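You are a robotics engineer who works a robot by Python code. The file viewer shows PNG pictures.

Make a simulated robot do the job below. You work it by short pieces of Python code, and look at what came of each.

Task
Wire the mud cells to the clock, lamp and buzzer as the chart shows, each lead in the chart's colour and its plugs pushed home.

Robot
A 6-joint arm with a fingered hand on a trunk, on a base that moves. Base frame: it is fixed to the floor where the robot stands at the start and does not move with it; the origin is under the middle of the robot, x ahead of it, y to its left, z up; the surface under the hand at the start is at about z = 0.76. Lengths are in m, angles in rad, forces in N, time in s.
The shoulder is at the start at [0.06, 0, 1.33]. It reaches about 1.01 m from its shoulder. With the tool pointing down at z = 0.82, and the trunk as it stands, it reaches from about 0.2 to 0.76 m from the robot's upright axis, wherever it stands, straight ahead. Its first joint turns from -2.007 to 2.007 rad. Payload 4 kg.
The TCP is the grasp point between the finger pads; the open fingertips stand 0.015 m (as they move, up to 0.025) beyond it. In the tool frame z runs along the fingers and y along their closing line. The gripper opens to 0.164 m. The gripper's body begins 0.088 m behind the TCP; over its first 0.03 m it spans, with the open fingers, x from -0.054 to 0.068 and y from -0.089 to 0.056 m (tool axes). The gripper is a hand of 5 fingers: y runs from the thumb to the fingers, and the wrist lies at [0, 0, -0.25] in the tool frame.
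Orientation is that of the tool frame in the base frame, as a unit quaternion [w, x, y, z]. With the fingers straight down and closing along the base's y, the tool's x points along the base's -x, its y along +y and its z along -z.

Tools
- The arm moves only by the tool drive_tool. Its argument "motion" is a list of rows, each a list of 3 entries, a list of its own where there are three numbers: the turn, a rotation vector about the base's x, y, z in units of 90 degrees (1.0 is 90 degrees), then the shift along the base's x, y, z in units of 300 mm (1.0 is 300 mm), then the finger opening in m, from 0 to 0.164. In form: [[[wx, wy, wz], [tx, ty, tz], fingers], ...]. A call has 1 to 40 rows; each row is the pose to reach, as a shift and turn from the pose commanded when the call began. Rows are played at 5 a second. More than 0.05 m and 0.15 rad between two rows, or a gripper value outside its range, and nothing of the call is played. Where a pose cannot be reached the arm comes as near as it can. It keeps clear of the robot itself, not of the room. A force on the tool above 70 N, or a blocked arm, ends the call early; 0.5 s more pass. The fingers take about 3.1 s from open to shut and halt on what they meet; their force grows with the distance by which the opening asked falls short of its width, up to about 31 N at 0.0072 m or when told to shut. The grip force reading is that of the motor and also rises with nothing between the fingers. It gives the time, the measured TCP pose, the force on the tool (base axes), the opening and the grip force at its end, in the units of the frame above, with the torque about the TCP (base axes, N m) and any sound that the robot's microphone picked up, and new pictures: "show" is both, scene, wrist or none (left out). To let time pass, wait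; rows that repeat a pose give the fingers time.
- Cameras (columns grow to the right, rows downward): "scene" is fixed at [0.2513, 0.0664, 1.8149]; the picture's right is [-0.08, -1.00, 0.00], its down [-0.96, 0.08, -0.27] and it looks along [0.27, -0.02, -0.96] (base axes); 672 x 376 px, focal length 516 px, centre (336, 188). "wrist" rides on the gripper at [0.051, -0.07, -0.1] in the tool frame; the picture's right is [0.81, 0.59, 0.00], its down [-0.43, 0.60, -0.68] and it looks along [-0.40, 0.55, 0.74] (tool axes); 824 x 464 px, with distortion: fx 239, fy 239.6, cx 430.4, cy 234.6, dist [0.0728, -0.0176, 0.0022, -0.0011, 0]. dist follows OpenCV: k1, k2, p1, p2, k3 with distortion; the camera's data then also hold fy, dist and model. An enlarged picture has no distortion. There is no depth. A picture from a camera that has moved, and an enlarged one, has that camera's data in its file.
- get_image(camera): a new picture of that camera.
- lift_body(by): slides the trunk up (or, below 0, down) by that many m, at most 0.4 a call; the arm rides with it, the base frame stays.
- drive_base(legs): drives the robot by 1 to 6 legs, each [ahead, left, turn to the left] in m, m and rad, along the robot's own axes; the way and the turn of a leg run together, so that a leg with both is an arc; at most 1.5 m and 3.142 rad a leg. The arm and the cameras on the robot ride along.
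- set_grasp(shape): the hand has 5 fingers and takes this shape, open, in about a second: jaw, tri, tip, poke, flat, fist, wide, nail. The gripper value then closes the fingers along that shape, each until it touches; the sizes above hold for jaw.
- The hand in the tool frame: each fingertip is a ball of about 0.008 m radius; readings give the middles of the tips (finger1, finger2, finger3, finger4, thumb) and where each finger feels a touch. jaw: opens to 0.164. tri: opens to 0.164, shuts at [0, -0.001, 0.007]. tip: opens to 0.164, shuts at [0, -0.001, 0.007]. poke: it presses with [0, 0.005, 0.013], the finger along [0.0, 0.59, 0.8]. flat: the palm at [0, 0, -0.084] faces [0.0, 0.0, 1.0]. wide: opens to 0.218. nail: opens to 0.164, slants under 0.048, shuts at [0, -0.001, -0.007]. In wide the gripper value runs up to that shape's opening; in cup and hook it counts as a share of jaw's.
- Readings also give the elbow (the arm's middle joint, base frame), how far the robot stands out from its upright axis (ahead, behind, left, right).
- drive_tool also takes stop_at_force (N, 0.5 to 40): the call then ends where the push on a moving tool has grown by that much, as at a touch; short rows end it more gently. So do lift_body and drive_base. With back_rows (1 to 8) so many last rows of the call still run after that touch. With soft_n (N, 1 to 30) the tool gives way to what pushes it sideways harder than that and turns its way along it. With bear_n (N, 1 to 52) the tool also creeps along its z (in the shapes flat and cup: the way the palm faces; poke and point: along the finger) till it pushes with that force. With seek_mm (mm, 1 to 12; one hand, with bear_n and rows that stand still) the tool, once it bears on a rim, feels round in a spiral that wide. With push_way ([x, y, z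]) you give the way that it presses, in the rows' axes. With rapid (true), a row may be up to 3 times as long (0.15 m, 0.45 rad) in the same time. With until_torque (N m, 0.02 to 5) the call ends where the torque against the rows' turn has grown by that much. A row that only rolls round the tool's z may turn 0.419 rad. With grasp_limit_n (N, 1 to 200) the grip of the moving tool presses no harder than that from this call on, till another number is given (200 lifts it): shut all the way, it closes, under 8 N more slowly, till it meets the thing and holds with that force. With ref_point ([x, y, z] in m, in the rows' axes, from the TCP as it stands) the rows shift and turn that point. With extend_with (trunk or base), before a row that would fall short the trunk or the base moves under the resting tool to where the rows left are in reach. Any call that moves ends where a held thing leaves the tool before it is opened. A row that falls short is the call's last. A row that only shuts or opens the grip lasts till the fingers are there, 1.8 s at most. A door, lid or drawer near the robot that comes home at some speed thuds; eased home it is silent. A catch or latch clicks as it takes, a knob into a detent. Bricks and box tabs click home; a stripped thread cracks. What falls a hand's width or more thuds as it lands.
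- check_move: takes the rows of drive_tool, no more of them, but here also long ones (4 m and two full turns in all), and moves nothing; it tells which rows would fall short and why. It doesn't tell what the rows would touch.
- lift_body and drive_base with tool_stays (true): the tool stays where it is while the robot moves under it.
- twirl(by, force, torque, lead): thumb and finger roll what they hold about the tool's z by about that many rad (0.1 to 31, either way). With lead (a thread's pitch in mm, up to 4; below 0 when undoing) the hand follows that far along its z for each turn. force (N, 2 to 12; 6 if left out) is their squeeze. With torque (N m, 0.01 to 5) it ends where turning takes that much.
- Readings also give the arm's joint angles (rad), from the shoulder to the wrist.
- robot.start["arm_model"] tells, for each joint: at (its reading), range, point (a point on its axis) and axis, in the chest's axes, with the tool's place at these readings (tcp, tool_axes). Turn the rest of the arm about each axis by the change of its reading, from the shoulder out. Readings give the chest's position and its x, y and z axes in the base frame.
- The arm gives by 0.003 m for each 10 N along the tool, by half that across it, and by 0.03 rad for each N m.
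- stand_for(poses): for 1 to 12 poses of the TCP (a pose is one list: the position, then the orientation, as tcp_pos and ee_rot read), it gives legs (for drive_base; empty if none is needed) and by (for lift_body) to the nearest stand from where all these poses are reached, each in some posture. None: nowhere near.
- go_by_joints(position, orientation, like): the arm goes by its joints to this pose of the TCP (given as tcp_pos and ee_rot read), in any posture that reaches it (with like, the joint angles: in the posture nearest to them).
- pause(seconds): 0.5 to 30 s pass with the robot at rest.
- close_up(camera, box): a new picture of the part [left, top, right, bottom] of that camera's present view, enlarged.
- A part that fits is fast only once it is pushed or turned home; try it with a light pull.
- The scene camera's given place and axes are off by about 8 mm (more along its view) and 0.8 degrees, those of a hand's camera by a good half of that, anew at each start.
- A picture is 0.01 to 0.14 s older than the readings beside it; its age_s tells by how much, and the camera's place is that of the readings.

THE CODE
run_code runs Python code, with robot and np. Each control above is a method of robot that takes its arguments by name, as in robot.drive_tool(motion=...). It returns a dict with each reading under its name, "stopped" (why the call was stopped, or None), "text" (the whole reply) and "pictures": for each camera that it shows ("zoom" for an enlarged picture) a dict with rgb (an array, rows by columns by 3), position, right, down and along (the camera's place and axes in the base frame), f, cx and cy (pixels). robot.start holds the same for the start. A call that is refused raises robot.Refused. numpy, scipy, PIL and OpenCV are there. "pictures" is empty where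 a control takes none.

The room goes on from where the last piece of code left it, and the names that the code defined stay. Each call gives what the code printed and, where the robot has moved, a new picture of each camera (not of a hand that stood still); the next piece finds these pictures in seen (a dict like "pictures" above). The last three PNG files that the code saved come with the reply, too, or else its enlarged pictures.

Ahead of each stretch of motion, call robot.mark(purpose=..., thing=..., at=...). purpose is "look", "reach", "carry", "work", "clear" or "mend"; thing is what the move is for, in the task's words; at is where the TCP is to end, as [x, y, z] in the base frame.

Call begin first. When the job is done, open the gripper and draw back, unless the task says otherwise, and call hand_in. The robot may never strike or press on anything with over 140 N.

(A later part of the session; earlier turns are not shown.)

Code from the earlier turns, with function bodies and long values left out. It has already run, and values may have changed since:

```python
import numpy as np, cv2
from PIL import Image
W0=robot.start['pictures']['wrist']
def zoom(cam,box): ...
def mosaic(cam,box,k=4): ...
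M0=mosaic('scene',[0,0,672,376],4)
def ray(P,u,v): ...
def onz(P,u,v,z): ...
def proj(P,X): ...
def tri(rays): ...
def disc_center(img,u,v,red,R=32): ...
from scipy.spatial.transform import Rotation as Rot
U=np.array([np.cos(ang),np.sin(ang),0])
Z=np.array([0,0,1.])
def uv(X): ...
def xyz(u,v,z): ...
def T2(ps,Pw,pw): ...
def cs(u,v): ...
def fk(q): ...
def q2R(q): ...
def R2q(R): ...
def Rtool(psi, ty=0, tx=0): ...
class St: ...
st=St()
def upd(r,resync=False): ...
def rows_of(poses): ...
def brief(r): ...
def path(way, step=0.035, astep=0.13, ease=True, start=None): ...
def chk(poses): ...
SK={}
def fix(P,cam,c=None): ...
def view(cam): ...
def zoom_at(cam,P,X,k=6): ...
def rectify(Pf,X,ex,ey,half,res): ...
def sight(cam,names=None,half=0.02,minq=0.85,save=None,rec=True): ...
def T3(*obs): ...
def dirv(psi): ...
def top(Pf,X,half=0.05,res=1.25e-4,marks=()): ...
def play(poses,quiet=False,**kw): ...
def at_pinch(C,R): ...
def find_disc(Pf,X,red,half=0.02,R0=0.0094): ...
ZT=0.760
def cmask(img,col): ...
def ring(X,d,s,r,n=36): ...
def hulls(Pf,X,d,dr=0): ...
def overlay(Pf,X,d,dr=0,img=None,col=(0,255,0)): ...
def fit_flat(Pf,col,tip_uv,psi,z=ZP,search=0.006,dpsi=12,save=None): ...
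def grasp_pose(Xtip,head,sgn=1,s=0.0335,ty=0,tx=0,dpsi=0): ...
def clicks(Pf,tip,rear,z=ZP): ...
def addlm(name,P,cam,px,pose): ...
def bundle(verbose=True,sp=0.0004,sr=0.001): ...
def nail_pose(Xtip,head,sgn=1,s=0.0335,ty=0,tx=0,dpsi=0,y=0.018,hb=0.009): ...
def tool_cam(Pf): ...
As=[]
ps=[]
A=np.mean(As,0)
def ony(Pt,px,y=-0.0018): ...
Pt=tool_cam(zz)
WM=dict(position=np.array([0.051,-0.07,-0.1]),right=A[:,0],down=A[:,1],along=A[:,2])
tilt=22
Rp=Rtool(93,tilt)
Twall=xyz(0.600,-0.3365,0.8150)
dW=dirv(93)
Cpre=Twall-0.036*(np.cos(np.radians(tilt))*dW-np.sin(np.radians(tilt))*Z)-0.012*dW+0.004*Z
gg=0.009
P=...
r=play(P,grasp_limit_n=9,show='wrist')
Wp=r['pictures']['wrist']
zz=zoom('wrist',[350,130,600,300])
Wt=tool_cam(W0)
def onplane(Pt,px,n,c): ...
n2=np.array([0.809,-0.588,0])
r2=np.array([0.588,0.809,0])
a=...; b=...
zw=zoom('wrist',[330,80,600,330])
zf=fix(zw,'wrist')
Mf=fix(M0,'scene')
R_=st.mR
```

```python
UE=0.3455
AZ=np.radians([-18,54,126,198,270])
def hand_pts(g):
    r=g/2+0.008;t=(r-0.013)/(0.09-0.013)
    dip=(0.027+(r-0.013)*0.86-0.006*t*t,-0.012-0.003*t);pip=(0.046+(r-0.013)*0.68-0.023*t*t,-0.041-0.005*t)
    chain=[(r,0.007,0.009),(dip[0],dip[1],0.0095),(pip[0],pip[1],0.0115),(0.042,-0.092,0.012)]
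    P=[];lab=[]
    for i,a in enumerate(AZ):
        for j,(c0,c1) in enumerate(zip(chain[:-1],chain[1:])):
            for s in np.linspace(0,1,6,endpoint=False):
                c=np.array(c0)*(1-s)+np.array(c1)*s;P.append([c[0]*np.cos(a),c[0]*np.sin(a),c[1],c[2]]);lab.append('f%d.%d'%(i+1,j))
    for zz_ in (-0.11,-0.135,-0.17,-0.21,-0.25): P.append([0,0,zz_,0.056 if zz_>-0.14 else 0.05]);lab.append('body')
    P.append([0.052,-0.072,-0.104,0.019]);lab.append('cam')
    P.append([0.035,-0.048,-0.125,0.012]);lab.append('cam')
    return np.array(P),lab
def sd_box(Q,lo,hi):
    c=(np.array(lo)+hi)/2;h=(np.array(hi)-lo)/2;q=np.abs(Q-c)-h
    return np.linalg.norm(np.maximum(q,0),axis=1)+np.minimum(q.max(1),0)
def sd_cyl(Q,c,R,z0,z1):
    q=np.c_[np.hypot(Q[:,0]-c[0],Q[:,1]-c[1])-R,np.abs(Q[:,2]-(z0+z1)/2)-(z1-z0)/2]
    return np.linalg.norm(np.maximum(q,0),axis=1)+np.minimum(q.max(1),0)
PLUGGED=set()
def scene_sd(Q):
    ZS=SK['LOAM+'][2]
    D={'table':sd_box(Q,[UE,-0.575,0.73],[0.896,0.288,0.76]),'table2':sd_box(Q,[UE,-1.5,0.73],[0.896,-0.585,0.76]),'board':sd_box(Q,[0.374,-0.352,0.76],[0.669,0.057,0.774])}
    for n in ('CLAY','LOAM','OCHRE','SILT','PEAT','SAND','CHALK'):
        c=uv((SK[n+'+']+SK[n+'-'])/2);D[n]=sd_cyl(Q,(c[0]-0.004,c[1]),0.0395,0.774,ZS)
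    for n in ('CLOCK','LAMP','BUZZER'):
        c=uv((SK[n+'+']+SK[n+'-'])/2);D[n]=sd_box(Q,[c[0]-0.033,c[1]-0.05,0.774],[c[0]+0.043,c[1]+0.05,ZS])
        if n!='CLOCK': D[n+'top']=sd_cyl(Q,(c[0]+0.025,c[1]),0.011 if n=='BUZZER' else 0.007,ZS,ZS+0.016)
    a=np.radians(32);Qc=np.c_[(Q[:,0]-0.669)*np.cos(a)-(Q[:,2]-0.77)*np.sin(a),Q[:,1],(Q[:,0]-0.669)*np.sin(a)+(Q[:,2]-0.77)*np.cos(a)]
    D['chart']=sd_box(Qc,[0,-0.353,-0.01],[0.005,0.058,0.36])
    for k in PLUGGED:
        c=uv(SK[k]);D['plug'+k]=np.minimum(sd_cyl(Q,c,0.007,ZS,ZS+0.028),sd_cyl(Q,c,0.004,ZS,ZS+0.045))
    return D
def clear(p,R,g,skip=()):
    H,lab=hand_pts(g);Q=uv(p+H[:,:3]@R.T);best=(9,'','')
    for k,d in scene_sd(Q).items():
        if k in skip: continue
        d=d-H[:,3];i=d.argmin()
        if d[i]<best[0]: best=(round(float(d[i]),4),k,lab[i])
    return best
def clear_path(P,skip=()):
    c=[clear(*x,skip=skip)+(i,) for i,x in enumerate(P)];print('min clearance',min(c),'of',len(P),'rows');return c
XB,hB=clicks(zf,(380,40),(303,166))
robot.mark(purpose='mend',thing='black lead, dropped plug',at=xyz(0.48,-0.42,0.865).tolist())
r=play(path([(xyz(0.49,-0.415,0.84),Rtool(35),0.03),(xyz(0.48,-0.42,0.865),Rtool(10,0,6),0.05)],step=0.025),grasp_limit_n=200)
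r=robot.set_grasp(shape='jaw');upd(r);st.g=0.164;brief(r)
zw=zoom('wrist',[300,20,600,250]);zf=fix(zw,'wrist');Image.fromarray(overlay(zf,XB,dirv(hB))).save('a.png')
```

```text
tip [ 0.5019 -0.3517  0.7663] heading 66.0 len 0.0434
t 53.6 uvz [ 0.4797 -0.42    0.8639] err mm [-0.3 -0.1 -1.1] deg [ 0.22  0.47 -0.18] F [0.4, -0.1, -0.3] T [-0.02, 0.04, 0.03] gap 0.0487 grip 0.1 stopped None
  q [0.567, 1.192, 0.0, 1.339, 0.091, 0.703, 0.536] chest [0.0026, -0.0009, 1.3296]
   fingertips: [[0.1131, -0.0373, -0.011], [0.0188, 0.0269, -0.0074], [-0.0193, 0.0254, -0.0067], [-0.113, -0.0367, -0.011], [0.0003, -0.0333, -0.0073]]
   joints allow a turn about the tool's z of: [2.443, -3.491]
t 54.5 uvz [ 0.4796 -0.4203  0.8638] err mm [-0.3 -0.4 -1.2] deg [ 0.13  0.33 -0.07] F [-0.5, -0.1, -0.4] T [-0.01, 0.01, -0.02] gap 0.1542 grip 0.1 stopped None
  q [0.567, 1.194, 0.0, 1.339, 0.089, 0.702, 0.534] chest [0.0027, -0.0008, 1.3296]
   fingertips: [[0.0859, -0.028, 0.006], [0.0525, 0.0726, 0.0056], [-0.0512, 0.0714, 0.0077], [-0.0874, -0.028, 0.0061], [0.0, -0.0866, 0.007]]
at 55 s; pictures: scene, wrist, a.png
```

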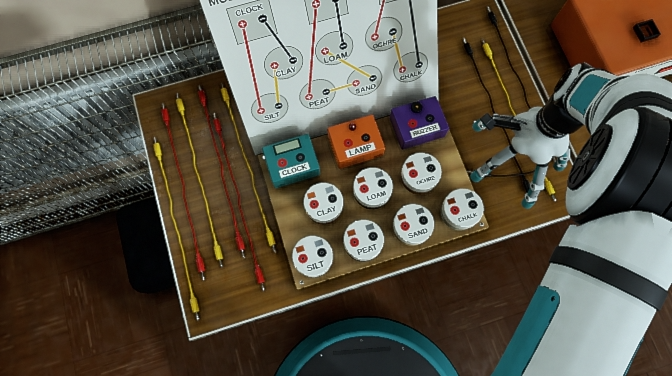

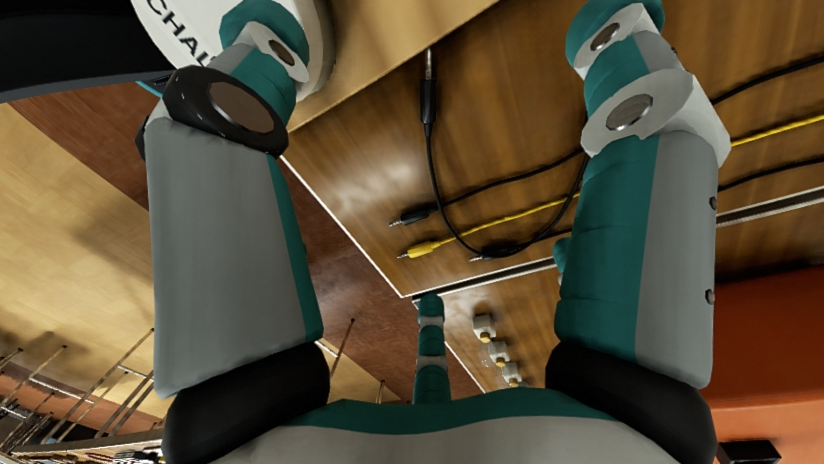

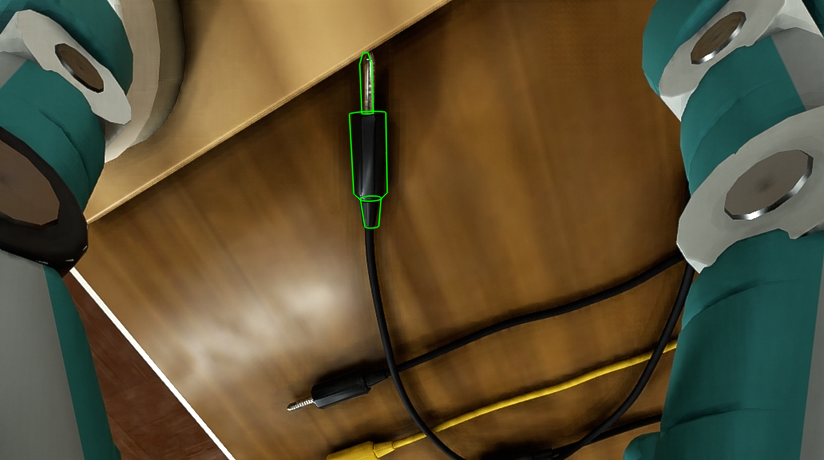

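```python
def fork_pose(Xtip,head,s,g,tx=20,h=0.009):
    R=Rtool(head-90,0,tx);r_=g/2+0.008
    F=Xtip-s*dirv(head);F=np.r_[F[:2],ZT+h]
    return F-R@np.array([0,0.809*r_,0.007]),R,g
robot.mark(purpose='mend',thing='black lead, dropped plug',at=fork_pose(XB,hB,0.056,0.036)[0].tolist())
P=path([fork_pose(XB,hB,0.075,0.07,h=0.07),fork_pose(XB,hB,0.056,0.036,h=0.022)],step=0.02)
clear_path(P);chk(P)
r=play(P+[P[-1]])
zz=zoom('wrist',[340,130,540,300]);zf=fix(zz,'wrist');Image.fromarray(overlay(zf,XB,dirv(hB))).save('a.png')
```

```text
min clearance (0.013, 'table', 'f2.0', 9) of 10 rows
every row is in reach
fingertips at the last pose, as now bent (base frame): [[0.649, -0.257, 0.799], [0.599, -0.344, 0.765], [0.495, -0.322, 0.765], [0.481, -0.224, 0.8], [0.576, -0.184, 0.82]]
t 57.3 uvz [ 0.4855 -0.3863  0.7951] err mm [-0.8  0.5 -0.7] deg [0.04 0.17 0.15] F [-0.5, -1.0, -0.5] T [0.0, 0.01, 0.01] gap 0.0406 grip 1.2 stopped None
  q [0.63, 1.384, 0.0, 1.211, 0.466, 0.759, 0.757] chest [0.0025, -0.001, 1.3296]
   fingertips: [[0.0228, -0.0086, 0.006], [0.0142, 0.0188, 0.0062], [-0.0141, 0.019, 0.0054], [-0.023, -0.0075, 0.007], [0.0005, -0.029, 0.0063]]
   joints allow a turn about the tool's z of: [2.269, -3.665]
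at 57 s; pictures: scene, wrist, a.png
```

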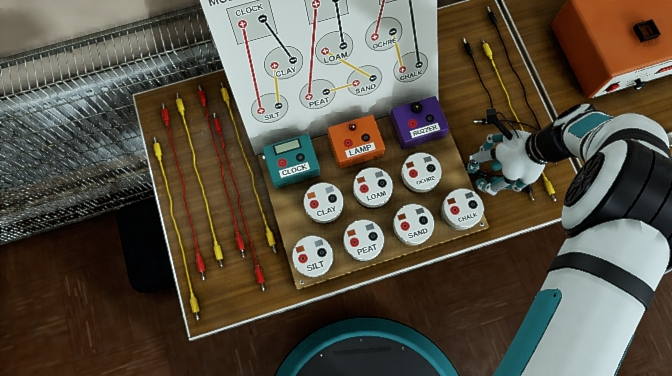

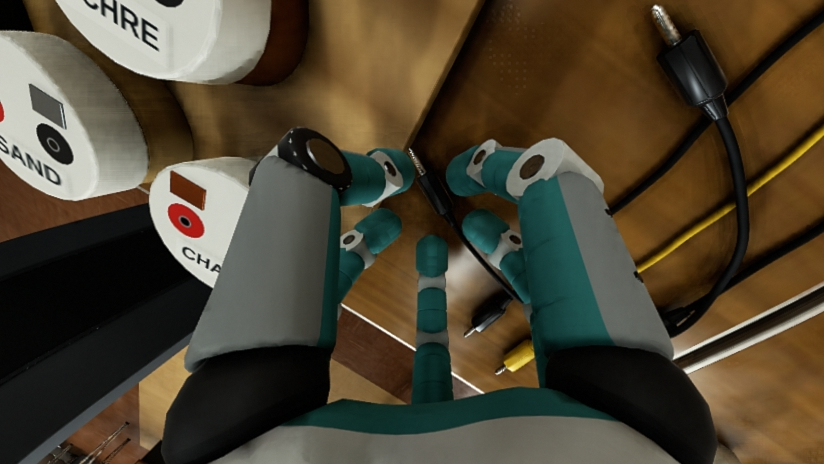

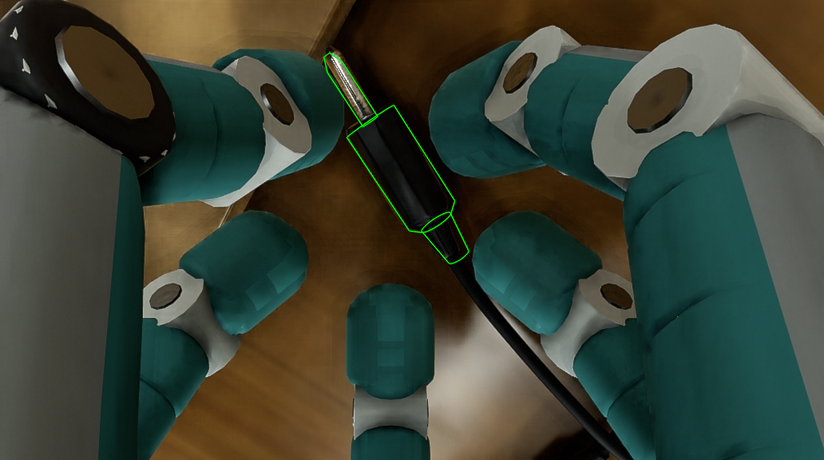

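```python
r=play([fork_pose(XB,hB,0.056,0.034,h=h) for h in (0.015,0.012,0.010,0.009,0.008,0.007,0.006,0.005)],stop_at_force=3)
hb=st.mp[2]+(st.mR@np.array([0,0.809*0.025,0.007]))[2]-ZT;print('centre height at touch',hb)
p0=st.p.copy();Rg=st.R
r=play([(p0-Z*0.001,Rg,0.024),(p0-Z*0.002,Rg,0.014),(p0-Z*0.002,Rg,0.014)],grasp_limit_n=5)
zz=zoom('wrist',[340,130,540,300]);zf=fix(zz,'wrist');Image.fromarray(overlay(zf,XB,dirv(hB))).save('a.png')
```

```text
t 59.5 uvz [ 0.4853 -0.3875  0.7819] err mm [-0.6 -0.  -0. ] deg [0.16 0.28 0.17] F [-1.1, -0.5, 2.7] T [-0.07, -0.01, 0.01] gap 0.0351 grip 0.1 stopped stopped in row 8: the force on the tool changed by as much as was asked; the commanded pose now lies on the row's line, as far along as the tool got
  q [0.632, 1.422, 0.0, 1.173, 0.464, 0.757, 0.757] chest [0.0024, -0.0009, 1.3296]
   fingertips: [[0.0243, -0.0083, 0.005], [0.0136, 0.0197, 0.0052], [-0.0147, 0.0204, 0.0062], [-0.0241, -0.0083, 0.0062], [0.0006, -0.0256, 0.006]]
   touch: [-, [0.0086, 0.0214, 0.0152], [-0.0106, 0.021, 0.0151], -, -]
   joints allow a turn about the tool's z of: [2.269, -3.665]
   stopped in row 8: the force on the tool changed by as much as was asked; the commanded pose now lies on the row's line, as far along as the tool got
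centre height at touch 0.008373936189367326
t 60.5 uvz [ 0.4859 -0.3868  0.7798] err mm [-0.2  0.8 -0.1] deg [0.16 0.3  0.06] F [0.3, -0.3, 3.4] T [0.06, 0.02, -0.02] gap 0.0192 grip 5.3 stopped None
  q [0.632, 1.428, 0.0, 1.168, 0.466, 0.761, 0.756] chest [0.0024, -0.0008, 1.3296]
   fingertips: [[0.0126, -0.0035, 0.0051], [0.0085, 0.0139, 0.0049], [-0.0086, 0.0117, 0.0058], [-0.0131, -0.0044, 0.0055], [0.0002, -0.0157, 0.0068]]
   touch: [-, [0.0058, 0.0094, 0.0088], [-0.0036, 0.01, 0.0088], -, [0.002, -0.0178, 0.0152]]
   joints allow a turn about the tool's z of: [2.269, -3.665]
at 60 s; pictures: scene, wrist, a.png
```

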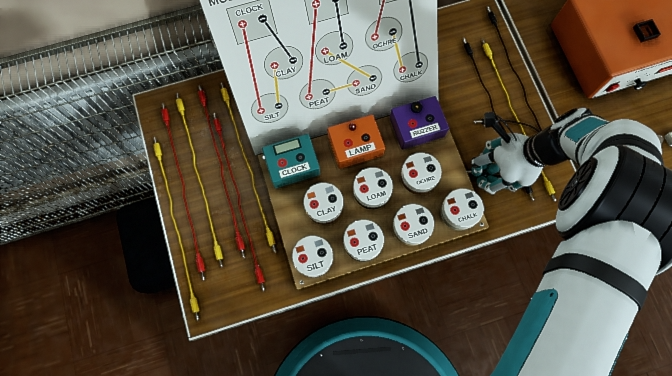

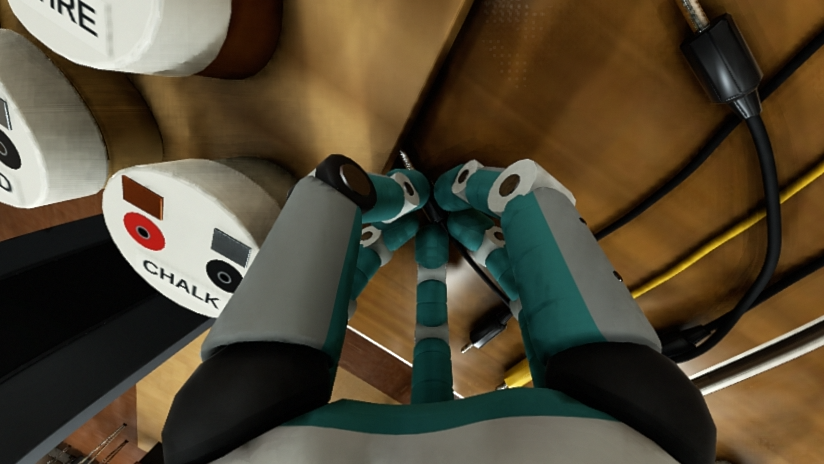

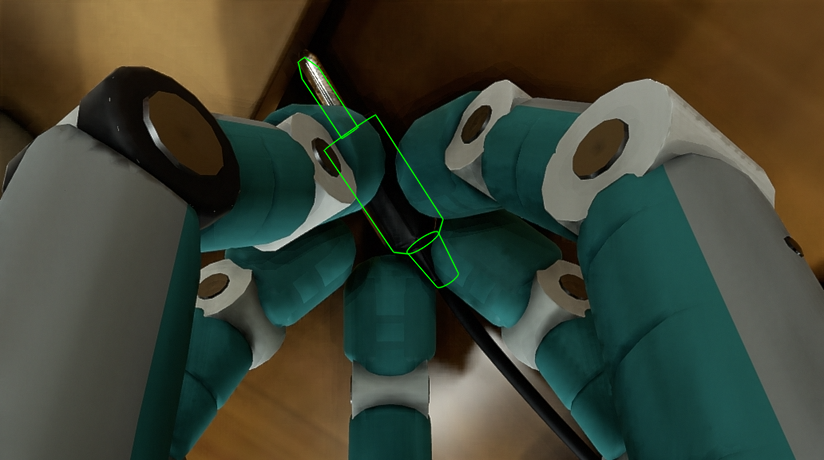

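```python
zc=st.p[2]+0.0008
def slide_pose(u,v,h,z=None,g=0.014,tx=20):
    R=Rtool(h-90,0,tx);F=xyz(u,v,0);p=F-R@np.array([0,0.012,0.007]);p[2]=zc if z is None else z
    return p,R,g
F0=uv(st.p+st.R@np.array([0,0.012,0.007]));print(F0)
robot.mark(purpose='mend',thing='black lead, dropped plug',at=slide_pose(0.39,-0.418,180)[0].tolist())
P=path([slide_pose(0.484,-0.411,78),slide_pose(0.482,-0.417,110),slide_pose(0.455,-0.418,150),slide_pose(0.42,-0.418,175),slide_pose(0.39,-0.418,180)],step=0.015,astep=0.12)
clear_path(P,skip=('table',));chk(P)
r=play(P)
zz=zoom('wrist',[340,130,540,300]);Image.fromarray(zz['rgb']).save('a.png')
z=zoom('scene',[420,60,640,260]);Image.fromarray(z['rgb']).save('c.png')
```

```text
[ 0.4822 -0.3958  0.7692]
min clearance (0.0168, 'board', 'f5.0', 0) of 19 rows
every row is in reach
fingertips at the last pose, as now bent (base frame): [[0.456, -0.311, 0.777], [0.472, -0.311, 0.771], [0.475, -0.329, 0.771], [0.462, -0.336, 0.777], [0.448, -0.326, 0.78]]
t 64.9 uvz [ 0.3808 -0.419   0.7798] err mm [-0.1 -1.  -0.9] deg [-0.36  0.13  0.06] F [-0.3, -0.3, -0.3] T [0.01, -0.02, 0.03] gap 0.0179 grip 5.1 stopped None
  q [0.555, 1.379, 0.0, 1.29, -0.368, 0.757, -0.475] chest [0.0035, -0.0003, 1.329]
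   fingertips: [[0.0102, -0.0034, 0.0029], [0.0083, 0.0092, 0.0036], [-0.0086, 0.0099, 0.0037], [-0.0114, -0.0042, 0.0044], [-0.0002, -0.013, 0.0053]]
   touch: [-, [0.0048, 0.0076, 0.0095], [-0.005, 0.0078, 0.0081], -, -]
   joints allow a turn about the tool's z of: [3.491, -2.443]
at 65 s; pictures: scene, wrist, a.png, c.png
```

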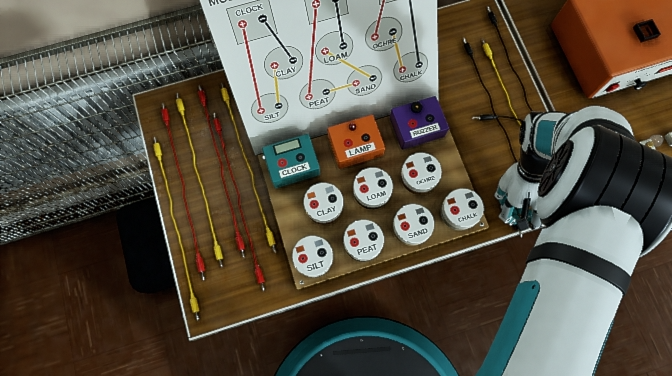

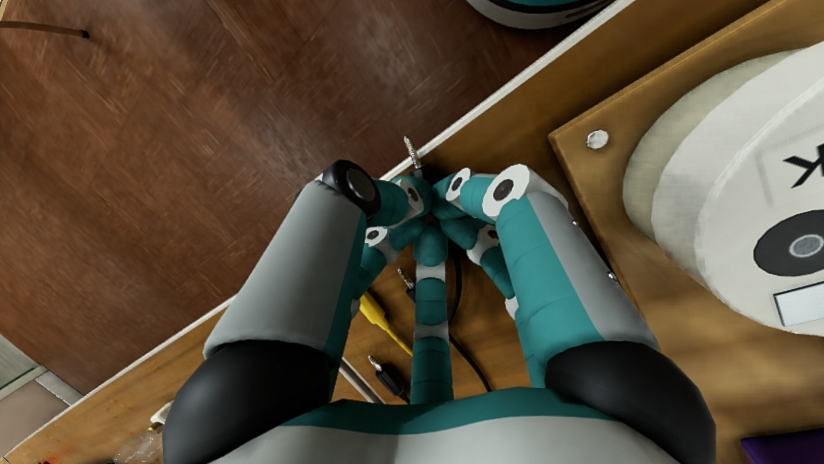

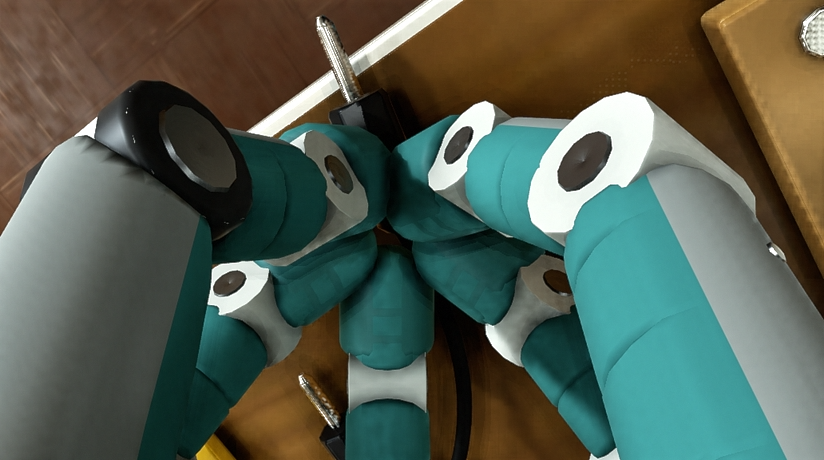

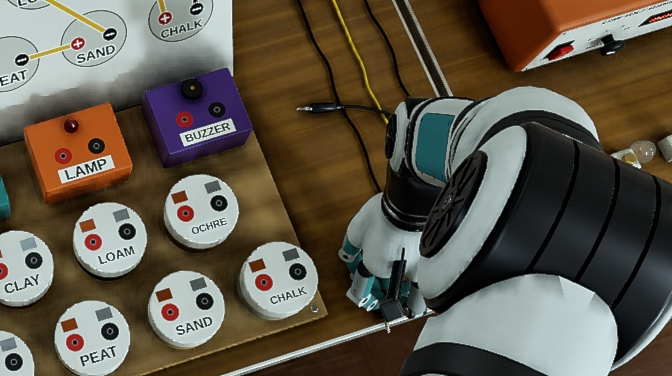

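```python
robot.mark(purpose='carry',thing='black lead, first plug to the table edge',at=slide_pose(0.318,-0.418,180)[0].tolist())
P=path([slide_pose(0.318,-0.418,180,z=zc-0.0005)],step=0.015)
r=play(P)
zz=zoom('wrist',[340,100,540,270]);Image.fromarray(zz['rgb']).save('b.png')
r=play([(st.p,st.R,0.032)]*2)
zz=zoom('wrist',[340,100,540,270]);Image.fromarray(zz['rgb']).save('a.png')
z=zoom('scene',[470,170,600,270]);Image.fromarray(z['rgb']).save('c.png')
```

```text
t 66.2 uvz [ 0.3437 -0.4172  0.78  ] err mm [-0.2  0.7 -0.4] deg [-0.3   0.2  -0.04] F [0.2, -0.4, -0.3] T [0.01, 0.0, 0.0] gap 0.0179 grip 4.6 stopped stopped in row 5: the held thing left the tool; the commanded pose is now the measured one
  q [0.6, 1.339, 0.0, 1.398, -0.419, 0.688, -0.463] chest [0.0039, -0.0002, 1.329]
   fingertips: [[0.0102, -0.0034, 0.0029], [0.0083, 0.0092, 0.0036], [-0.0086, 0.0099, 0.0037], [-0.0099, -0.005, 0.0037], [-0.0002, -0.013, 0.0053]]
   touch: [-, [0.0052, 0.0076, 0.0093], [-0.0048, 0.0079, 0.0087], -, -]
   joints allow a turn about the tool's z of: [3.491, -2.443]
   stopped in row 5: the held thing left the tool; the commanded pose is now the measured one
t 67.7 uvz [ 0.344  -0.4195  0.7812] err mm [ 0.6 -1.4  0.8] deg [-0.36  0.13  0.06] F [-0.9, -0.6, 3.3] T [-0.02, -0.03, -0.01] gap 0.0313 grip 0.1 stopped None
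  q [0.6, 1.337, 0.0, 1.4, -0.419, 0.688, -0.463] chest [0.0031, -0.0004, 1.3291]
   mean force: [-0.26, -0.15, 0.73]
   fingertips: [[0.0233, -0.0081, 0.0068], [0.0138, 0.0191, 0.0058], [-0.0141, 0.0176, 0.0059], [-0.023, -0.0084, 0.007], [0.0003, -0.0243, 0.0068]]
   touch: [-, [0.009, 0.0199, 0.015], [-0.009, 0.0195, 0.0143], -, -]
   joints allow a turn about the tool's z of: [3.491, -2.443]
at 68 s; pictures: scene, wrist, b.png, a.png, c.png
```

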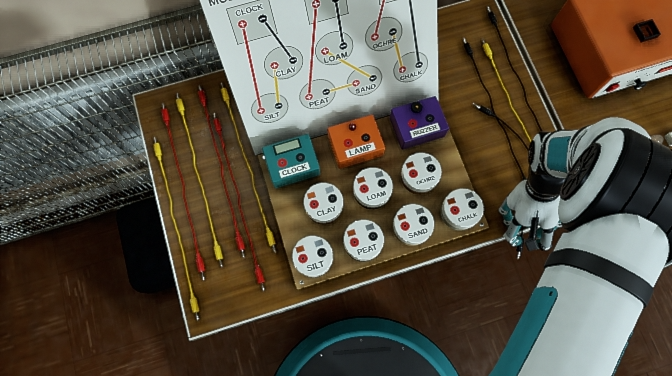

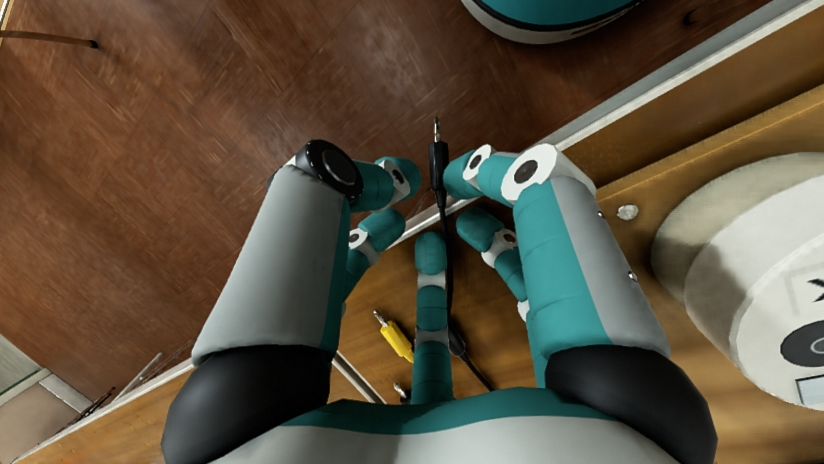

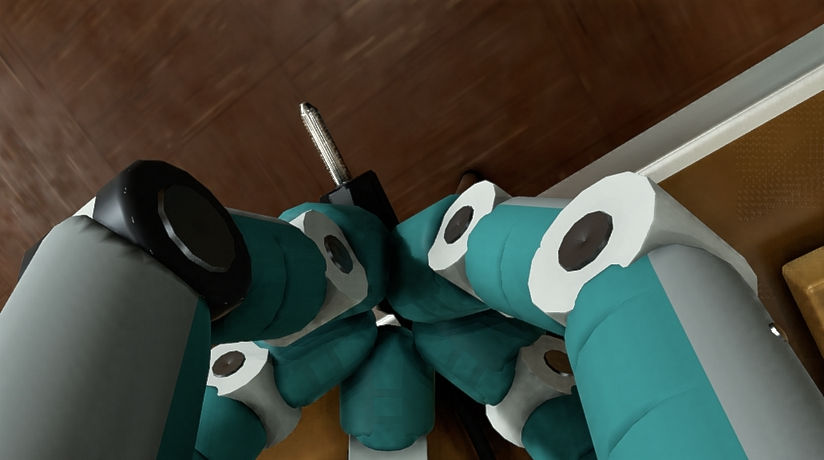

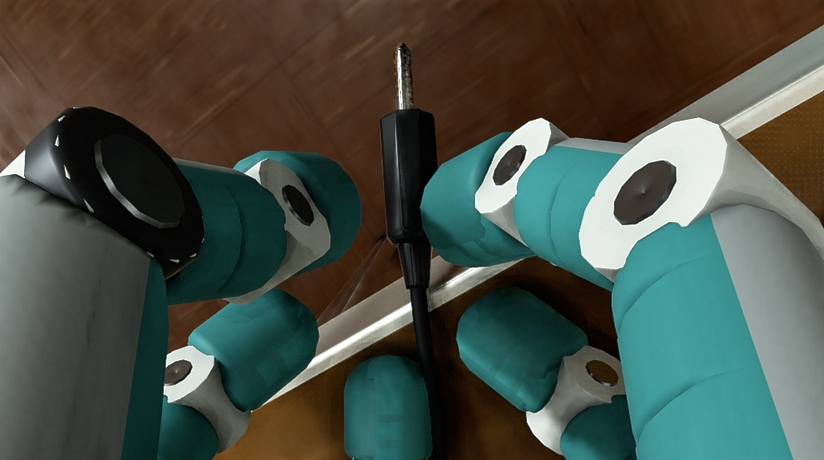

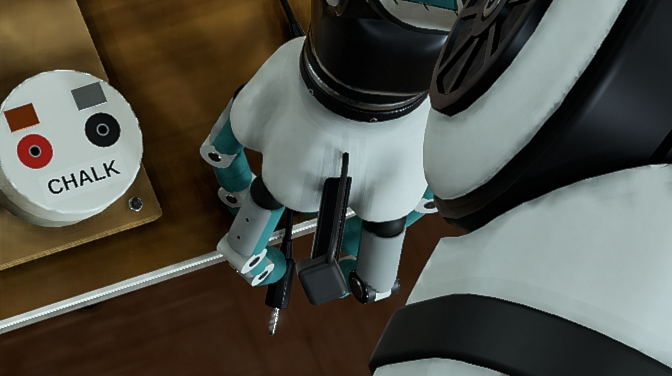

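```python
st.p,st.R=st.p+(st.mp-st.p)*0,st.R
def two(pw,ps,W=None,S=None):
    X,e=T3((W,'wrist',pw),(S,'scene',ps));return X,e
a,e1=two((402,43),(272,335),zz,z);b,e2=two((417,287),(289,237),zz,z);c,e3=two((406,112),(277,306),zz,z)
d=uv(a-b);L=np.linalg.norm(d);print(uv(a),e1,uv(b),e2,uv(c),e3,'len',L,'droop',np.degrees(np.arcsin(-d[2]/L)),'head',np.degrees(np.arctan2(d[1],d[0])))
zf=fix(zz,'wrist')
for px in ((640,180),(740,118),(300,375)): print(uv(onz(zf,*px,0.76)))
print(st.R is Rg, Rot.from_matrix(st.R@Rtool(90,0,20).T).as_rotvec())
```

```text
[ 0.2983 -0.393   0.7441] [0.0003 0.0003] [ 0.3447 -0.4198  0.7495] [0.0015 0.0015] [ 0.3111 -0.3971  0.7572] [0.0008 0.0008] len 0.053884559401278107 droop 5.80022995179859 head 150.0601205003264
[ 0.3457 -0.3656  0.76  ]
[ 0.3449 -0.3465  0.76  ]
[ 0.3461 -0.4524  0.76  ]
False [-0.  0.  0.]
at 68 s; pictures: none, as the robot has not moved
```

```python
def on_ray_at(Pf,px,B,L):
    d=ray(Pf,*px);o=Pf['position']-B;b=o@d;q=b*b-(o@o-L*L)
    return [Pf['position']+d*(-b+s*np.sqrt(max(q,0))) for s in (1,-1)]
def desc(a,b):
    d=uv(a-b);L=np.linalg.norm(d);return 'tip %s rear %s len %.4f droop %.1f head %.1f'%(uv(a),uv(b),L,np.degrees(np.arcsin(-d[2]/L)),np.degrees(np.arctan2(d[1],d[0])))
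Sf=fix(z,'scene')
for zr in (0.760,0.7635,0.767):
    b=onz(zf,417,287,zr)
    for a in on_ray_at(zf,(402,43),b,0.055): print(desc(a,b),proj(Sf,a),proj(Sf,b))
print(uv(zf['position']))
```

```text
tip [ 0.2971 -0.3945  0.7353] rear [ 0.3418 -0.4149  0.76  ] len 0.0550 droop 26.7 head 155.6 [270.4355 338.7395] [287.516  243.0778]
tip [ 0.3026 -0.3866  0.7863] rear [ 0.3418 -0.4149  0.76  ] len 0.0550 droop -28.5 head 144.2 [284.7691 319.7445] [287.516  243.0778]
tip [ 0.2972 -0.3943  0.7366] rear [ 0.3411 -0.4137  0.7635] len 0.0550 droop 29.3 head 156.2 [270.7879 338.2725] [288.2594 243.7253]
tip [ 0.3033 -0.3857  0.7919] rear [ 0.3411 -0.4137  0.7635] len 0.0550 droop -31.1 head 143.5 [286.4415 317.5282] [288.2594 243.7253]
tip [ 0.2974 -0.3941  0.7381] rear [ 0.3404 -0.4125  0.767 ] len 0.0550 droop 31.7 head 156.8 [271.1975 337.7298] [289.008  244.3773]
tip [ 0.3039 -0.3848  0.7974] rear [ 0.3404 -0.4125  0.767 ] len 0.0550 droop -33.5 head 142.9 [288.0687 315.3717] [289.008  244.3773]
[ 0.3146 -0.3694  0.8961]
at 68 s; pictures: none, as the robot has not moved
```

```python
p0=st.p.copy();p0[2]=0.7795;R0=st.R
robot.mark(purpose='carry',thing='black lead, first plug to the table edge',at=(p0-0.04*U).tolist())
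r=play([(p0,R0,0.012),(p0,R0,0.012)]+path([(p0-0.04*U,R0,0.012)],step=0.012,start=(p0,R0,0.012)),grasp_limit_n=5)
zz=zoom('wrist',[340,100,540,270]);Image.fromarray(zz['rgb']).save('b.png')
r=play([(st.p,st.R,0.034)]*2)
zz=zoom('wrist',[340,100,540,270]);Image.fromarray(zz['rgb']).save('a.png')
z=zoom('scene',[470,190,600,290]);Image.fromarray(z['rgb']).save('c.png')
```

```text
t 70.2 uvz [ 0.3043 -0.418   0.7804] err mm [0.5 0.1 0.9] deg [-0.22  0.13 -0.06] F [-0.3, -1.4, 0.0] T [-0.05, 0.0, -0.03] gap 0.0117 grip 0.1 stopped None
  q [0.658, 1.306, 0.0, 1.497, -0.485, 0.618, -0.445] chest [0.0031, -0.0006, 1.329]
   fingertips: [[0.013, -0.0054, 0.0062], [0.0089, 0.0126, 0.0079], [-0.0083, 0.0108, 0.0068], [-0.0121, -0.0038, 0.0067], [-0.0003, -0.0137, 0.0065]]
   joints allow a turn about the tool's z of: [3.316, -2.443]
t 71.2 uvz [ 0.3043 -0.4175  0.7805] err mm [0.4 0.6 1. ] deg [-0.32  0.22 -0.11] F [0.4, -1.5, -0.5] T [0.0, 0.01, -0.04] gap 0.0342 grip 0.0 stopped None
  q [0.656, 1.306, 0.0, 1.499, -0.487, 0.618, -0.443] chest [0.0031, -0.0006, 1.329]
   mean force: [-0.1, 0.0, 0.13]
   fingertips: [[0.0241, -0.0081, 0.0066], [0.0149, 0.0208, 0.0057], [-0.0155, 0.0201, 0.0069], [-0.0245, -0.0087, 0.0067], [0.0, -0.0244, 0.007]]
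   joints allow a turn about the tool's z of: [3.316, -2.443]
at 72 s; pictures: scene, wrist, b.png, a.png, c.png
```

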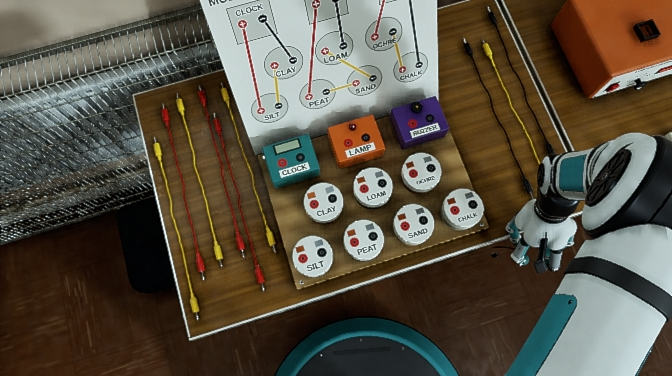

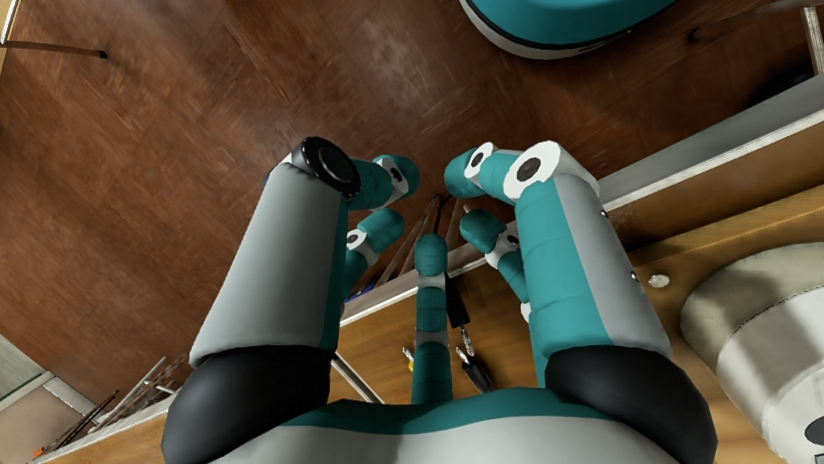

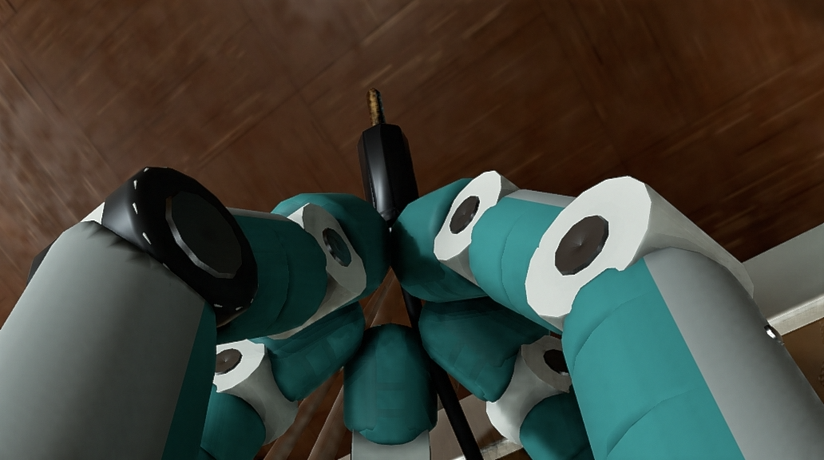

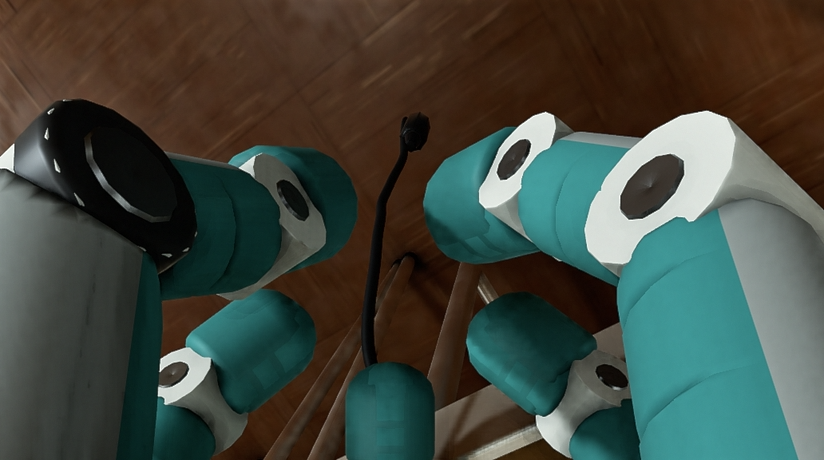

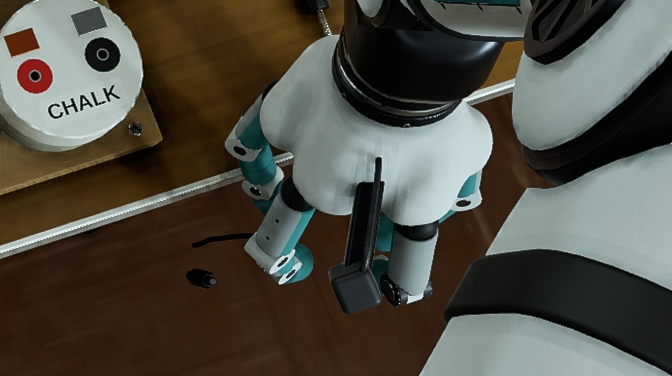

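```python
Wn=view('wrist');Sn=view('scene')
Image.fromarray(Wn['rgb']).save('a.png');Image.fromarray(Sn['rgb']).save('b.png')
z=zoom('scene',[400,170,640,376]);Image.fromarray(z['rgb']).save('c.png')
```

```text
at 75 s; pictures: a.png, b.png, c.png
```

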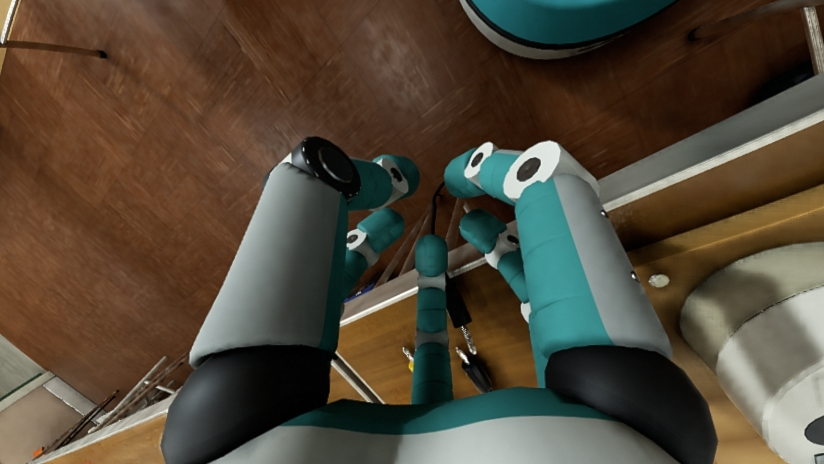

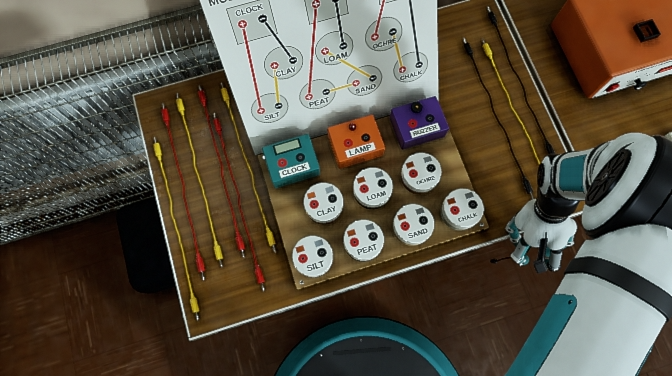

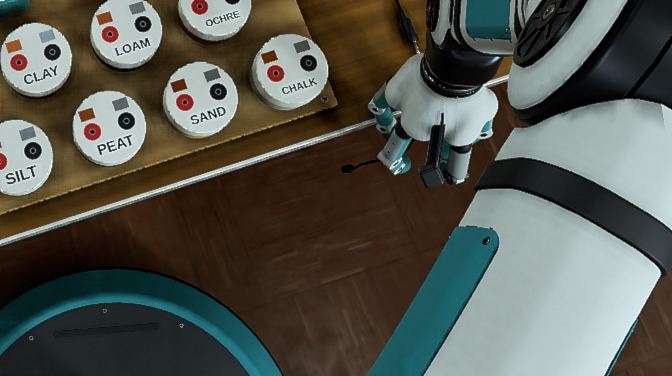

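```python
za=zoom('wrist',[370,230,540,400]);Image.fromarray(np.clip(za['rgb'].astype(float)**0.7*255**0.3,0,255).astype(np.uint8)).save('a.png')
zb=zoom('wrist',[360,160,540,270]);Image.fromarray(np.clip(zb['rgb'].astype(float)**0.7*255**0.3,0,255).astype(np.uint8)).save('b.png')
z=zoom('scene',[480,190,592,280]);Image.fromarray(np.clip(z['rgb'].astype(float)**0.7*255**0.3,0,255).astype(np.uint8)).save('c.png')
```

```text
at 76 s; pictures: a.png, b.png, c.png
```

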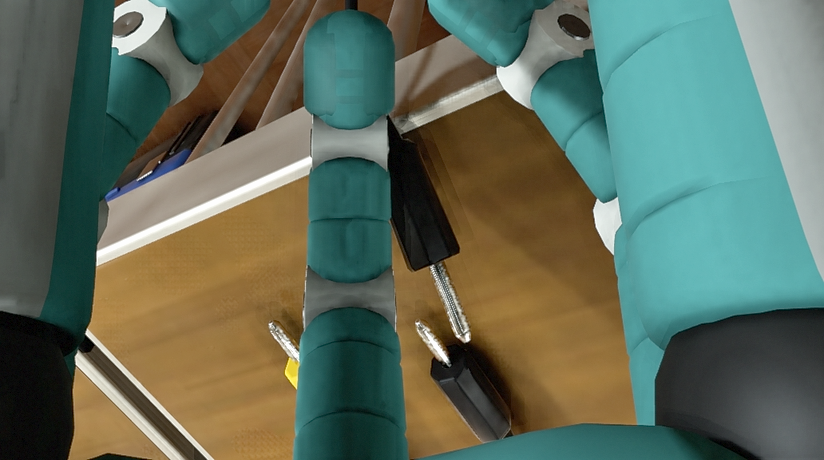

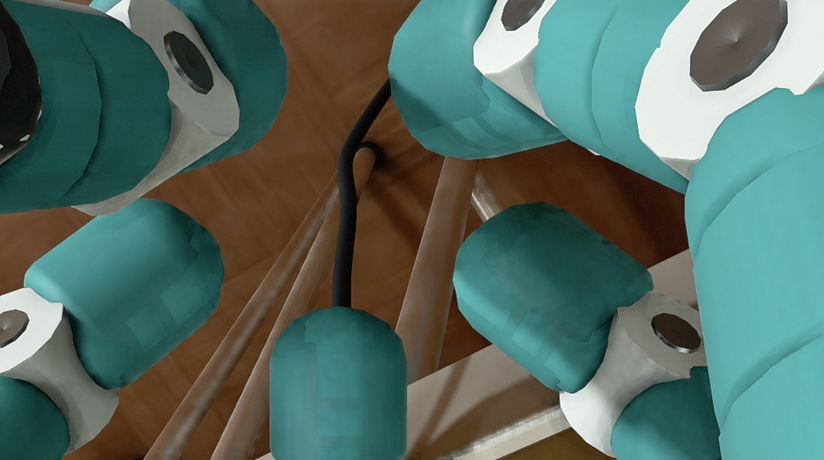

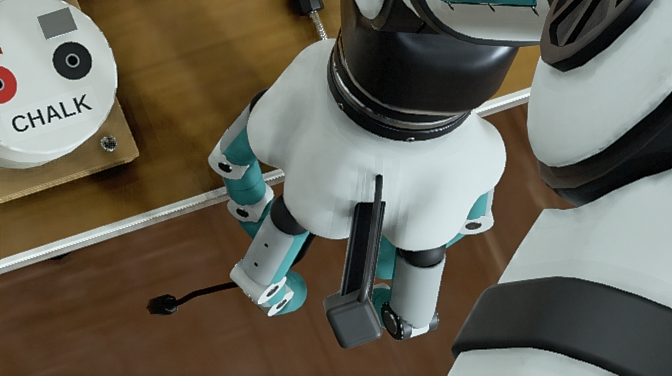

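```python
zf=fix(za,'wrist')
for zr in (0.764,0.767):
    b=onz(zf,400,137,zr)
    for a in on_ray_at(zf,(465,342),b,0.045): print(desc(a,b))
H,lab=hand_pts(0.034);Q=uv(st.mp+H[:,:3]@st.mR.T)
for i in (18,21,24,27,30,36,39,42,45,48): print(lab[i],Q[i],H[i,3])
Sf=fix(z,'scene')
for zz_ in (0.42,0.45,0.48): print(uv(onz(Sf,162,305,zz_)),0.013*z['f']/((onz(Sf,162,305,zz_)-Sf['position'])@Sf['along']))
print(robot.stand_for(poses=[list(xyz(0.32,-0.42,0.45))+R2q(Rtool(90,0,-35))])['text'])
for dz in (0,):
    print(robot.check_move(motion=rows_of([(xyz(0.25,-0.42,0.75),Rtool(90,0,-20),0.05),(xyz(0.27,-0.42,0.6),Rtool(90,0,-35),0.05),(xyz(0.32,-0.42,0.45),Rtool(90,0,-35),0.05)]))['text'])
```

```text
tip [ 0.3803 -0.4354  0.7969] rear [ 0.3483 -0.4366  0.764 ] len 0.0459 droop -45.8 head 2.1
tip [ 0.3803 -0.4354  0.7969] rear [ 0.3483 -0.4366  0.764 ] len 0.0459 droop -45.8 head 2.1
tip [ 0.3804 -0.4355  0.7968] rear [ 0.3466 -0.435   0.767 ] len 0.0450 droop -41.4 head -0.7
tip [ 0.3754 -0.4323  0.8015] rear [ 0.3466 -0.435   0.767 ] len 0.0450 droop -50.0 head 5.4
f2.0 [ 0.3208 -0.4029  0.7669] 0.009
f2.0 [ 0.3288 -0.3993  0.7743] 0.00925
f2.1 [ 0.3369 -0.3957  0.7817] 0.0095
f2.1 [ 0.3482 -0.3909  0.7931] 0.010499999999999999
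f2.2 [ 0.3595 -0.386   0.8045] 0.0115
f3.0 [ 0.3208 -0.4323  0.767 ] 0.009
f3.0 [ 0.3288 -0.4359  0.7744] 0.00925
f3.1 [ 0.3368 -0.4394  0.7819] 0.0095
f3.1 [ 0.3481 -0.4442  0.7933] 0.010499999999999999
f3.2 [ 0.3594 -0.449   0.8048] 0.0115
[ 0.3172 -0.4504  0.42  ] 20.25846015851751
[ 0.3162 -0.4405  0.45  ] 20.70637812703306
[ 0.3151 -0.4306  0.48  ] 21.17455101887124
legs: []
by: -0.3
would fall short: row 1, 3 (row 1: the arm can't take that pose from this posture; short by 0.022 m and 0.244 rad; the last pose is in reach with the trunk moved by -0.15 m; with extend_with the robot looks for a place from which the rows are in reach)
fingertips at the last pose, as now bent (base frame): [[0.399, -0.315, 0.44], [0.422, -0.319, 0.456], [0.429, -0.347, 0.456], [0.409, -0.362, 0.44], [0.39, -0.341, 0.43]]
at 76 s; pictures: scene, wrist
```

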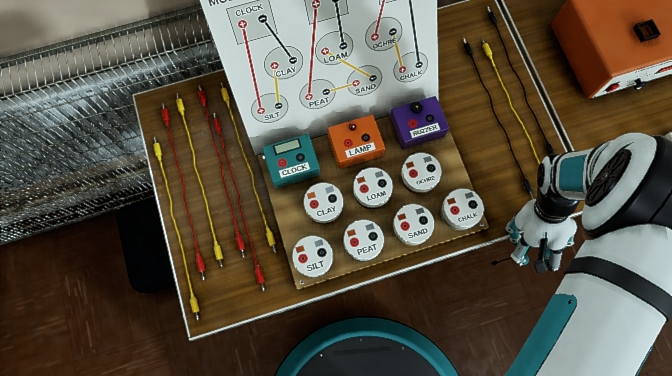

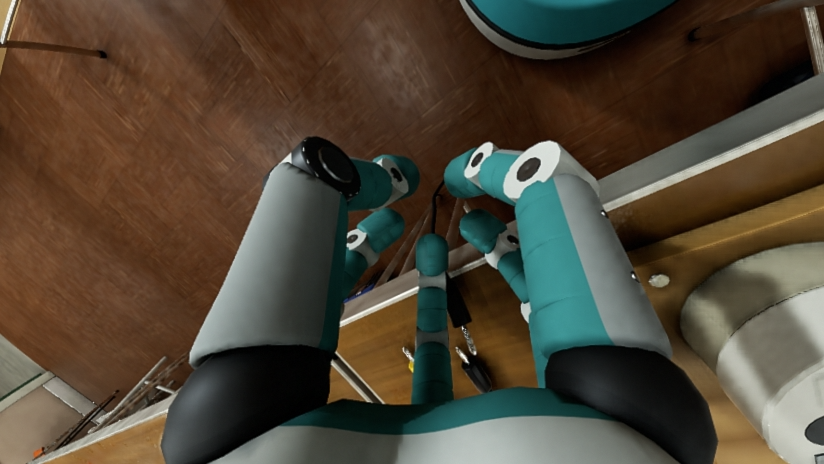

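```python
za=zoom('wrist',[400,245,510,365]);zf=fix(za,'wrist')
def gam(img,g=0.6): return np.clip(img.astype(float)**g*255**(1-g),0,255).astype(np.uint8)
im=gam(za['rgb']);Image.fromarray(im).save('a.png')
tipA=xyz(0.3803,-0.4354,0.7969);dA=tipA-xyz(0.3483,-0.4366,0.764);dA/=np.linalg.norm(dA)
im2=overlay(zf,tipA,dA,img=im.copy())
H,lab=hand_pts(0.034)
for q,l in zip(H,lab):
    if l.startswith('f3') :
        X=st.mp+st.mR@q[:3];c=proj(zf,X);rr=q[3]*zf['f']/((X-zf['position'])@zf['along']);cv2.circle(im2,(int(c[0]),int(c[1])),int(rr),(255,0,0),1)
for v_ in np.arange(-0.48,-0.39,0.005):
    c=proj(zf,xyz(UE,v_,0.76));cv2.circle(im2,(int(c[0]),int(c[1])),2,(0,0,255),-1)
Image.fromarray(im2).save('b.png');print(za['f'])
z=zoom('scene',[460,220,572,283]);Image.fromarray(gam(z['rgb'])).save('c.png')
```

```text
940.3
at 76 s; pictures: a.png, b.png, c.png
```

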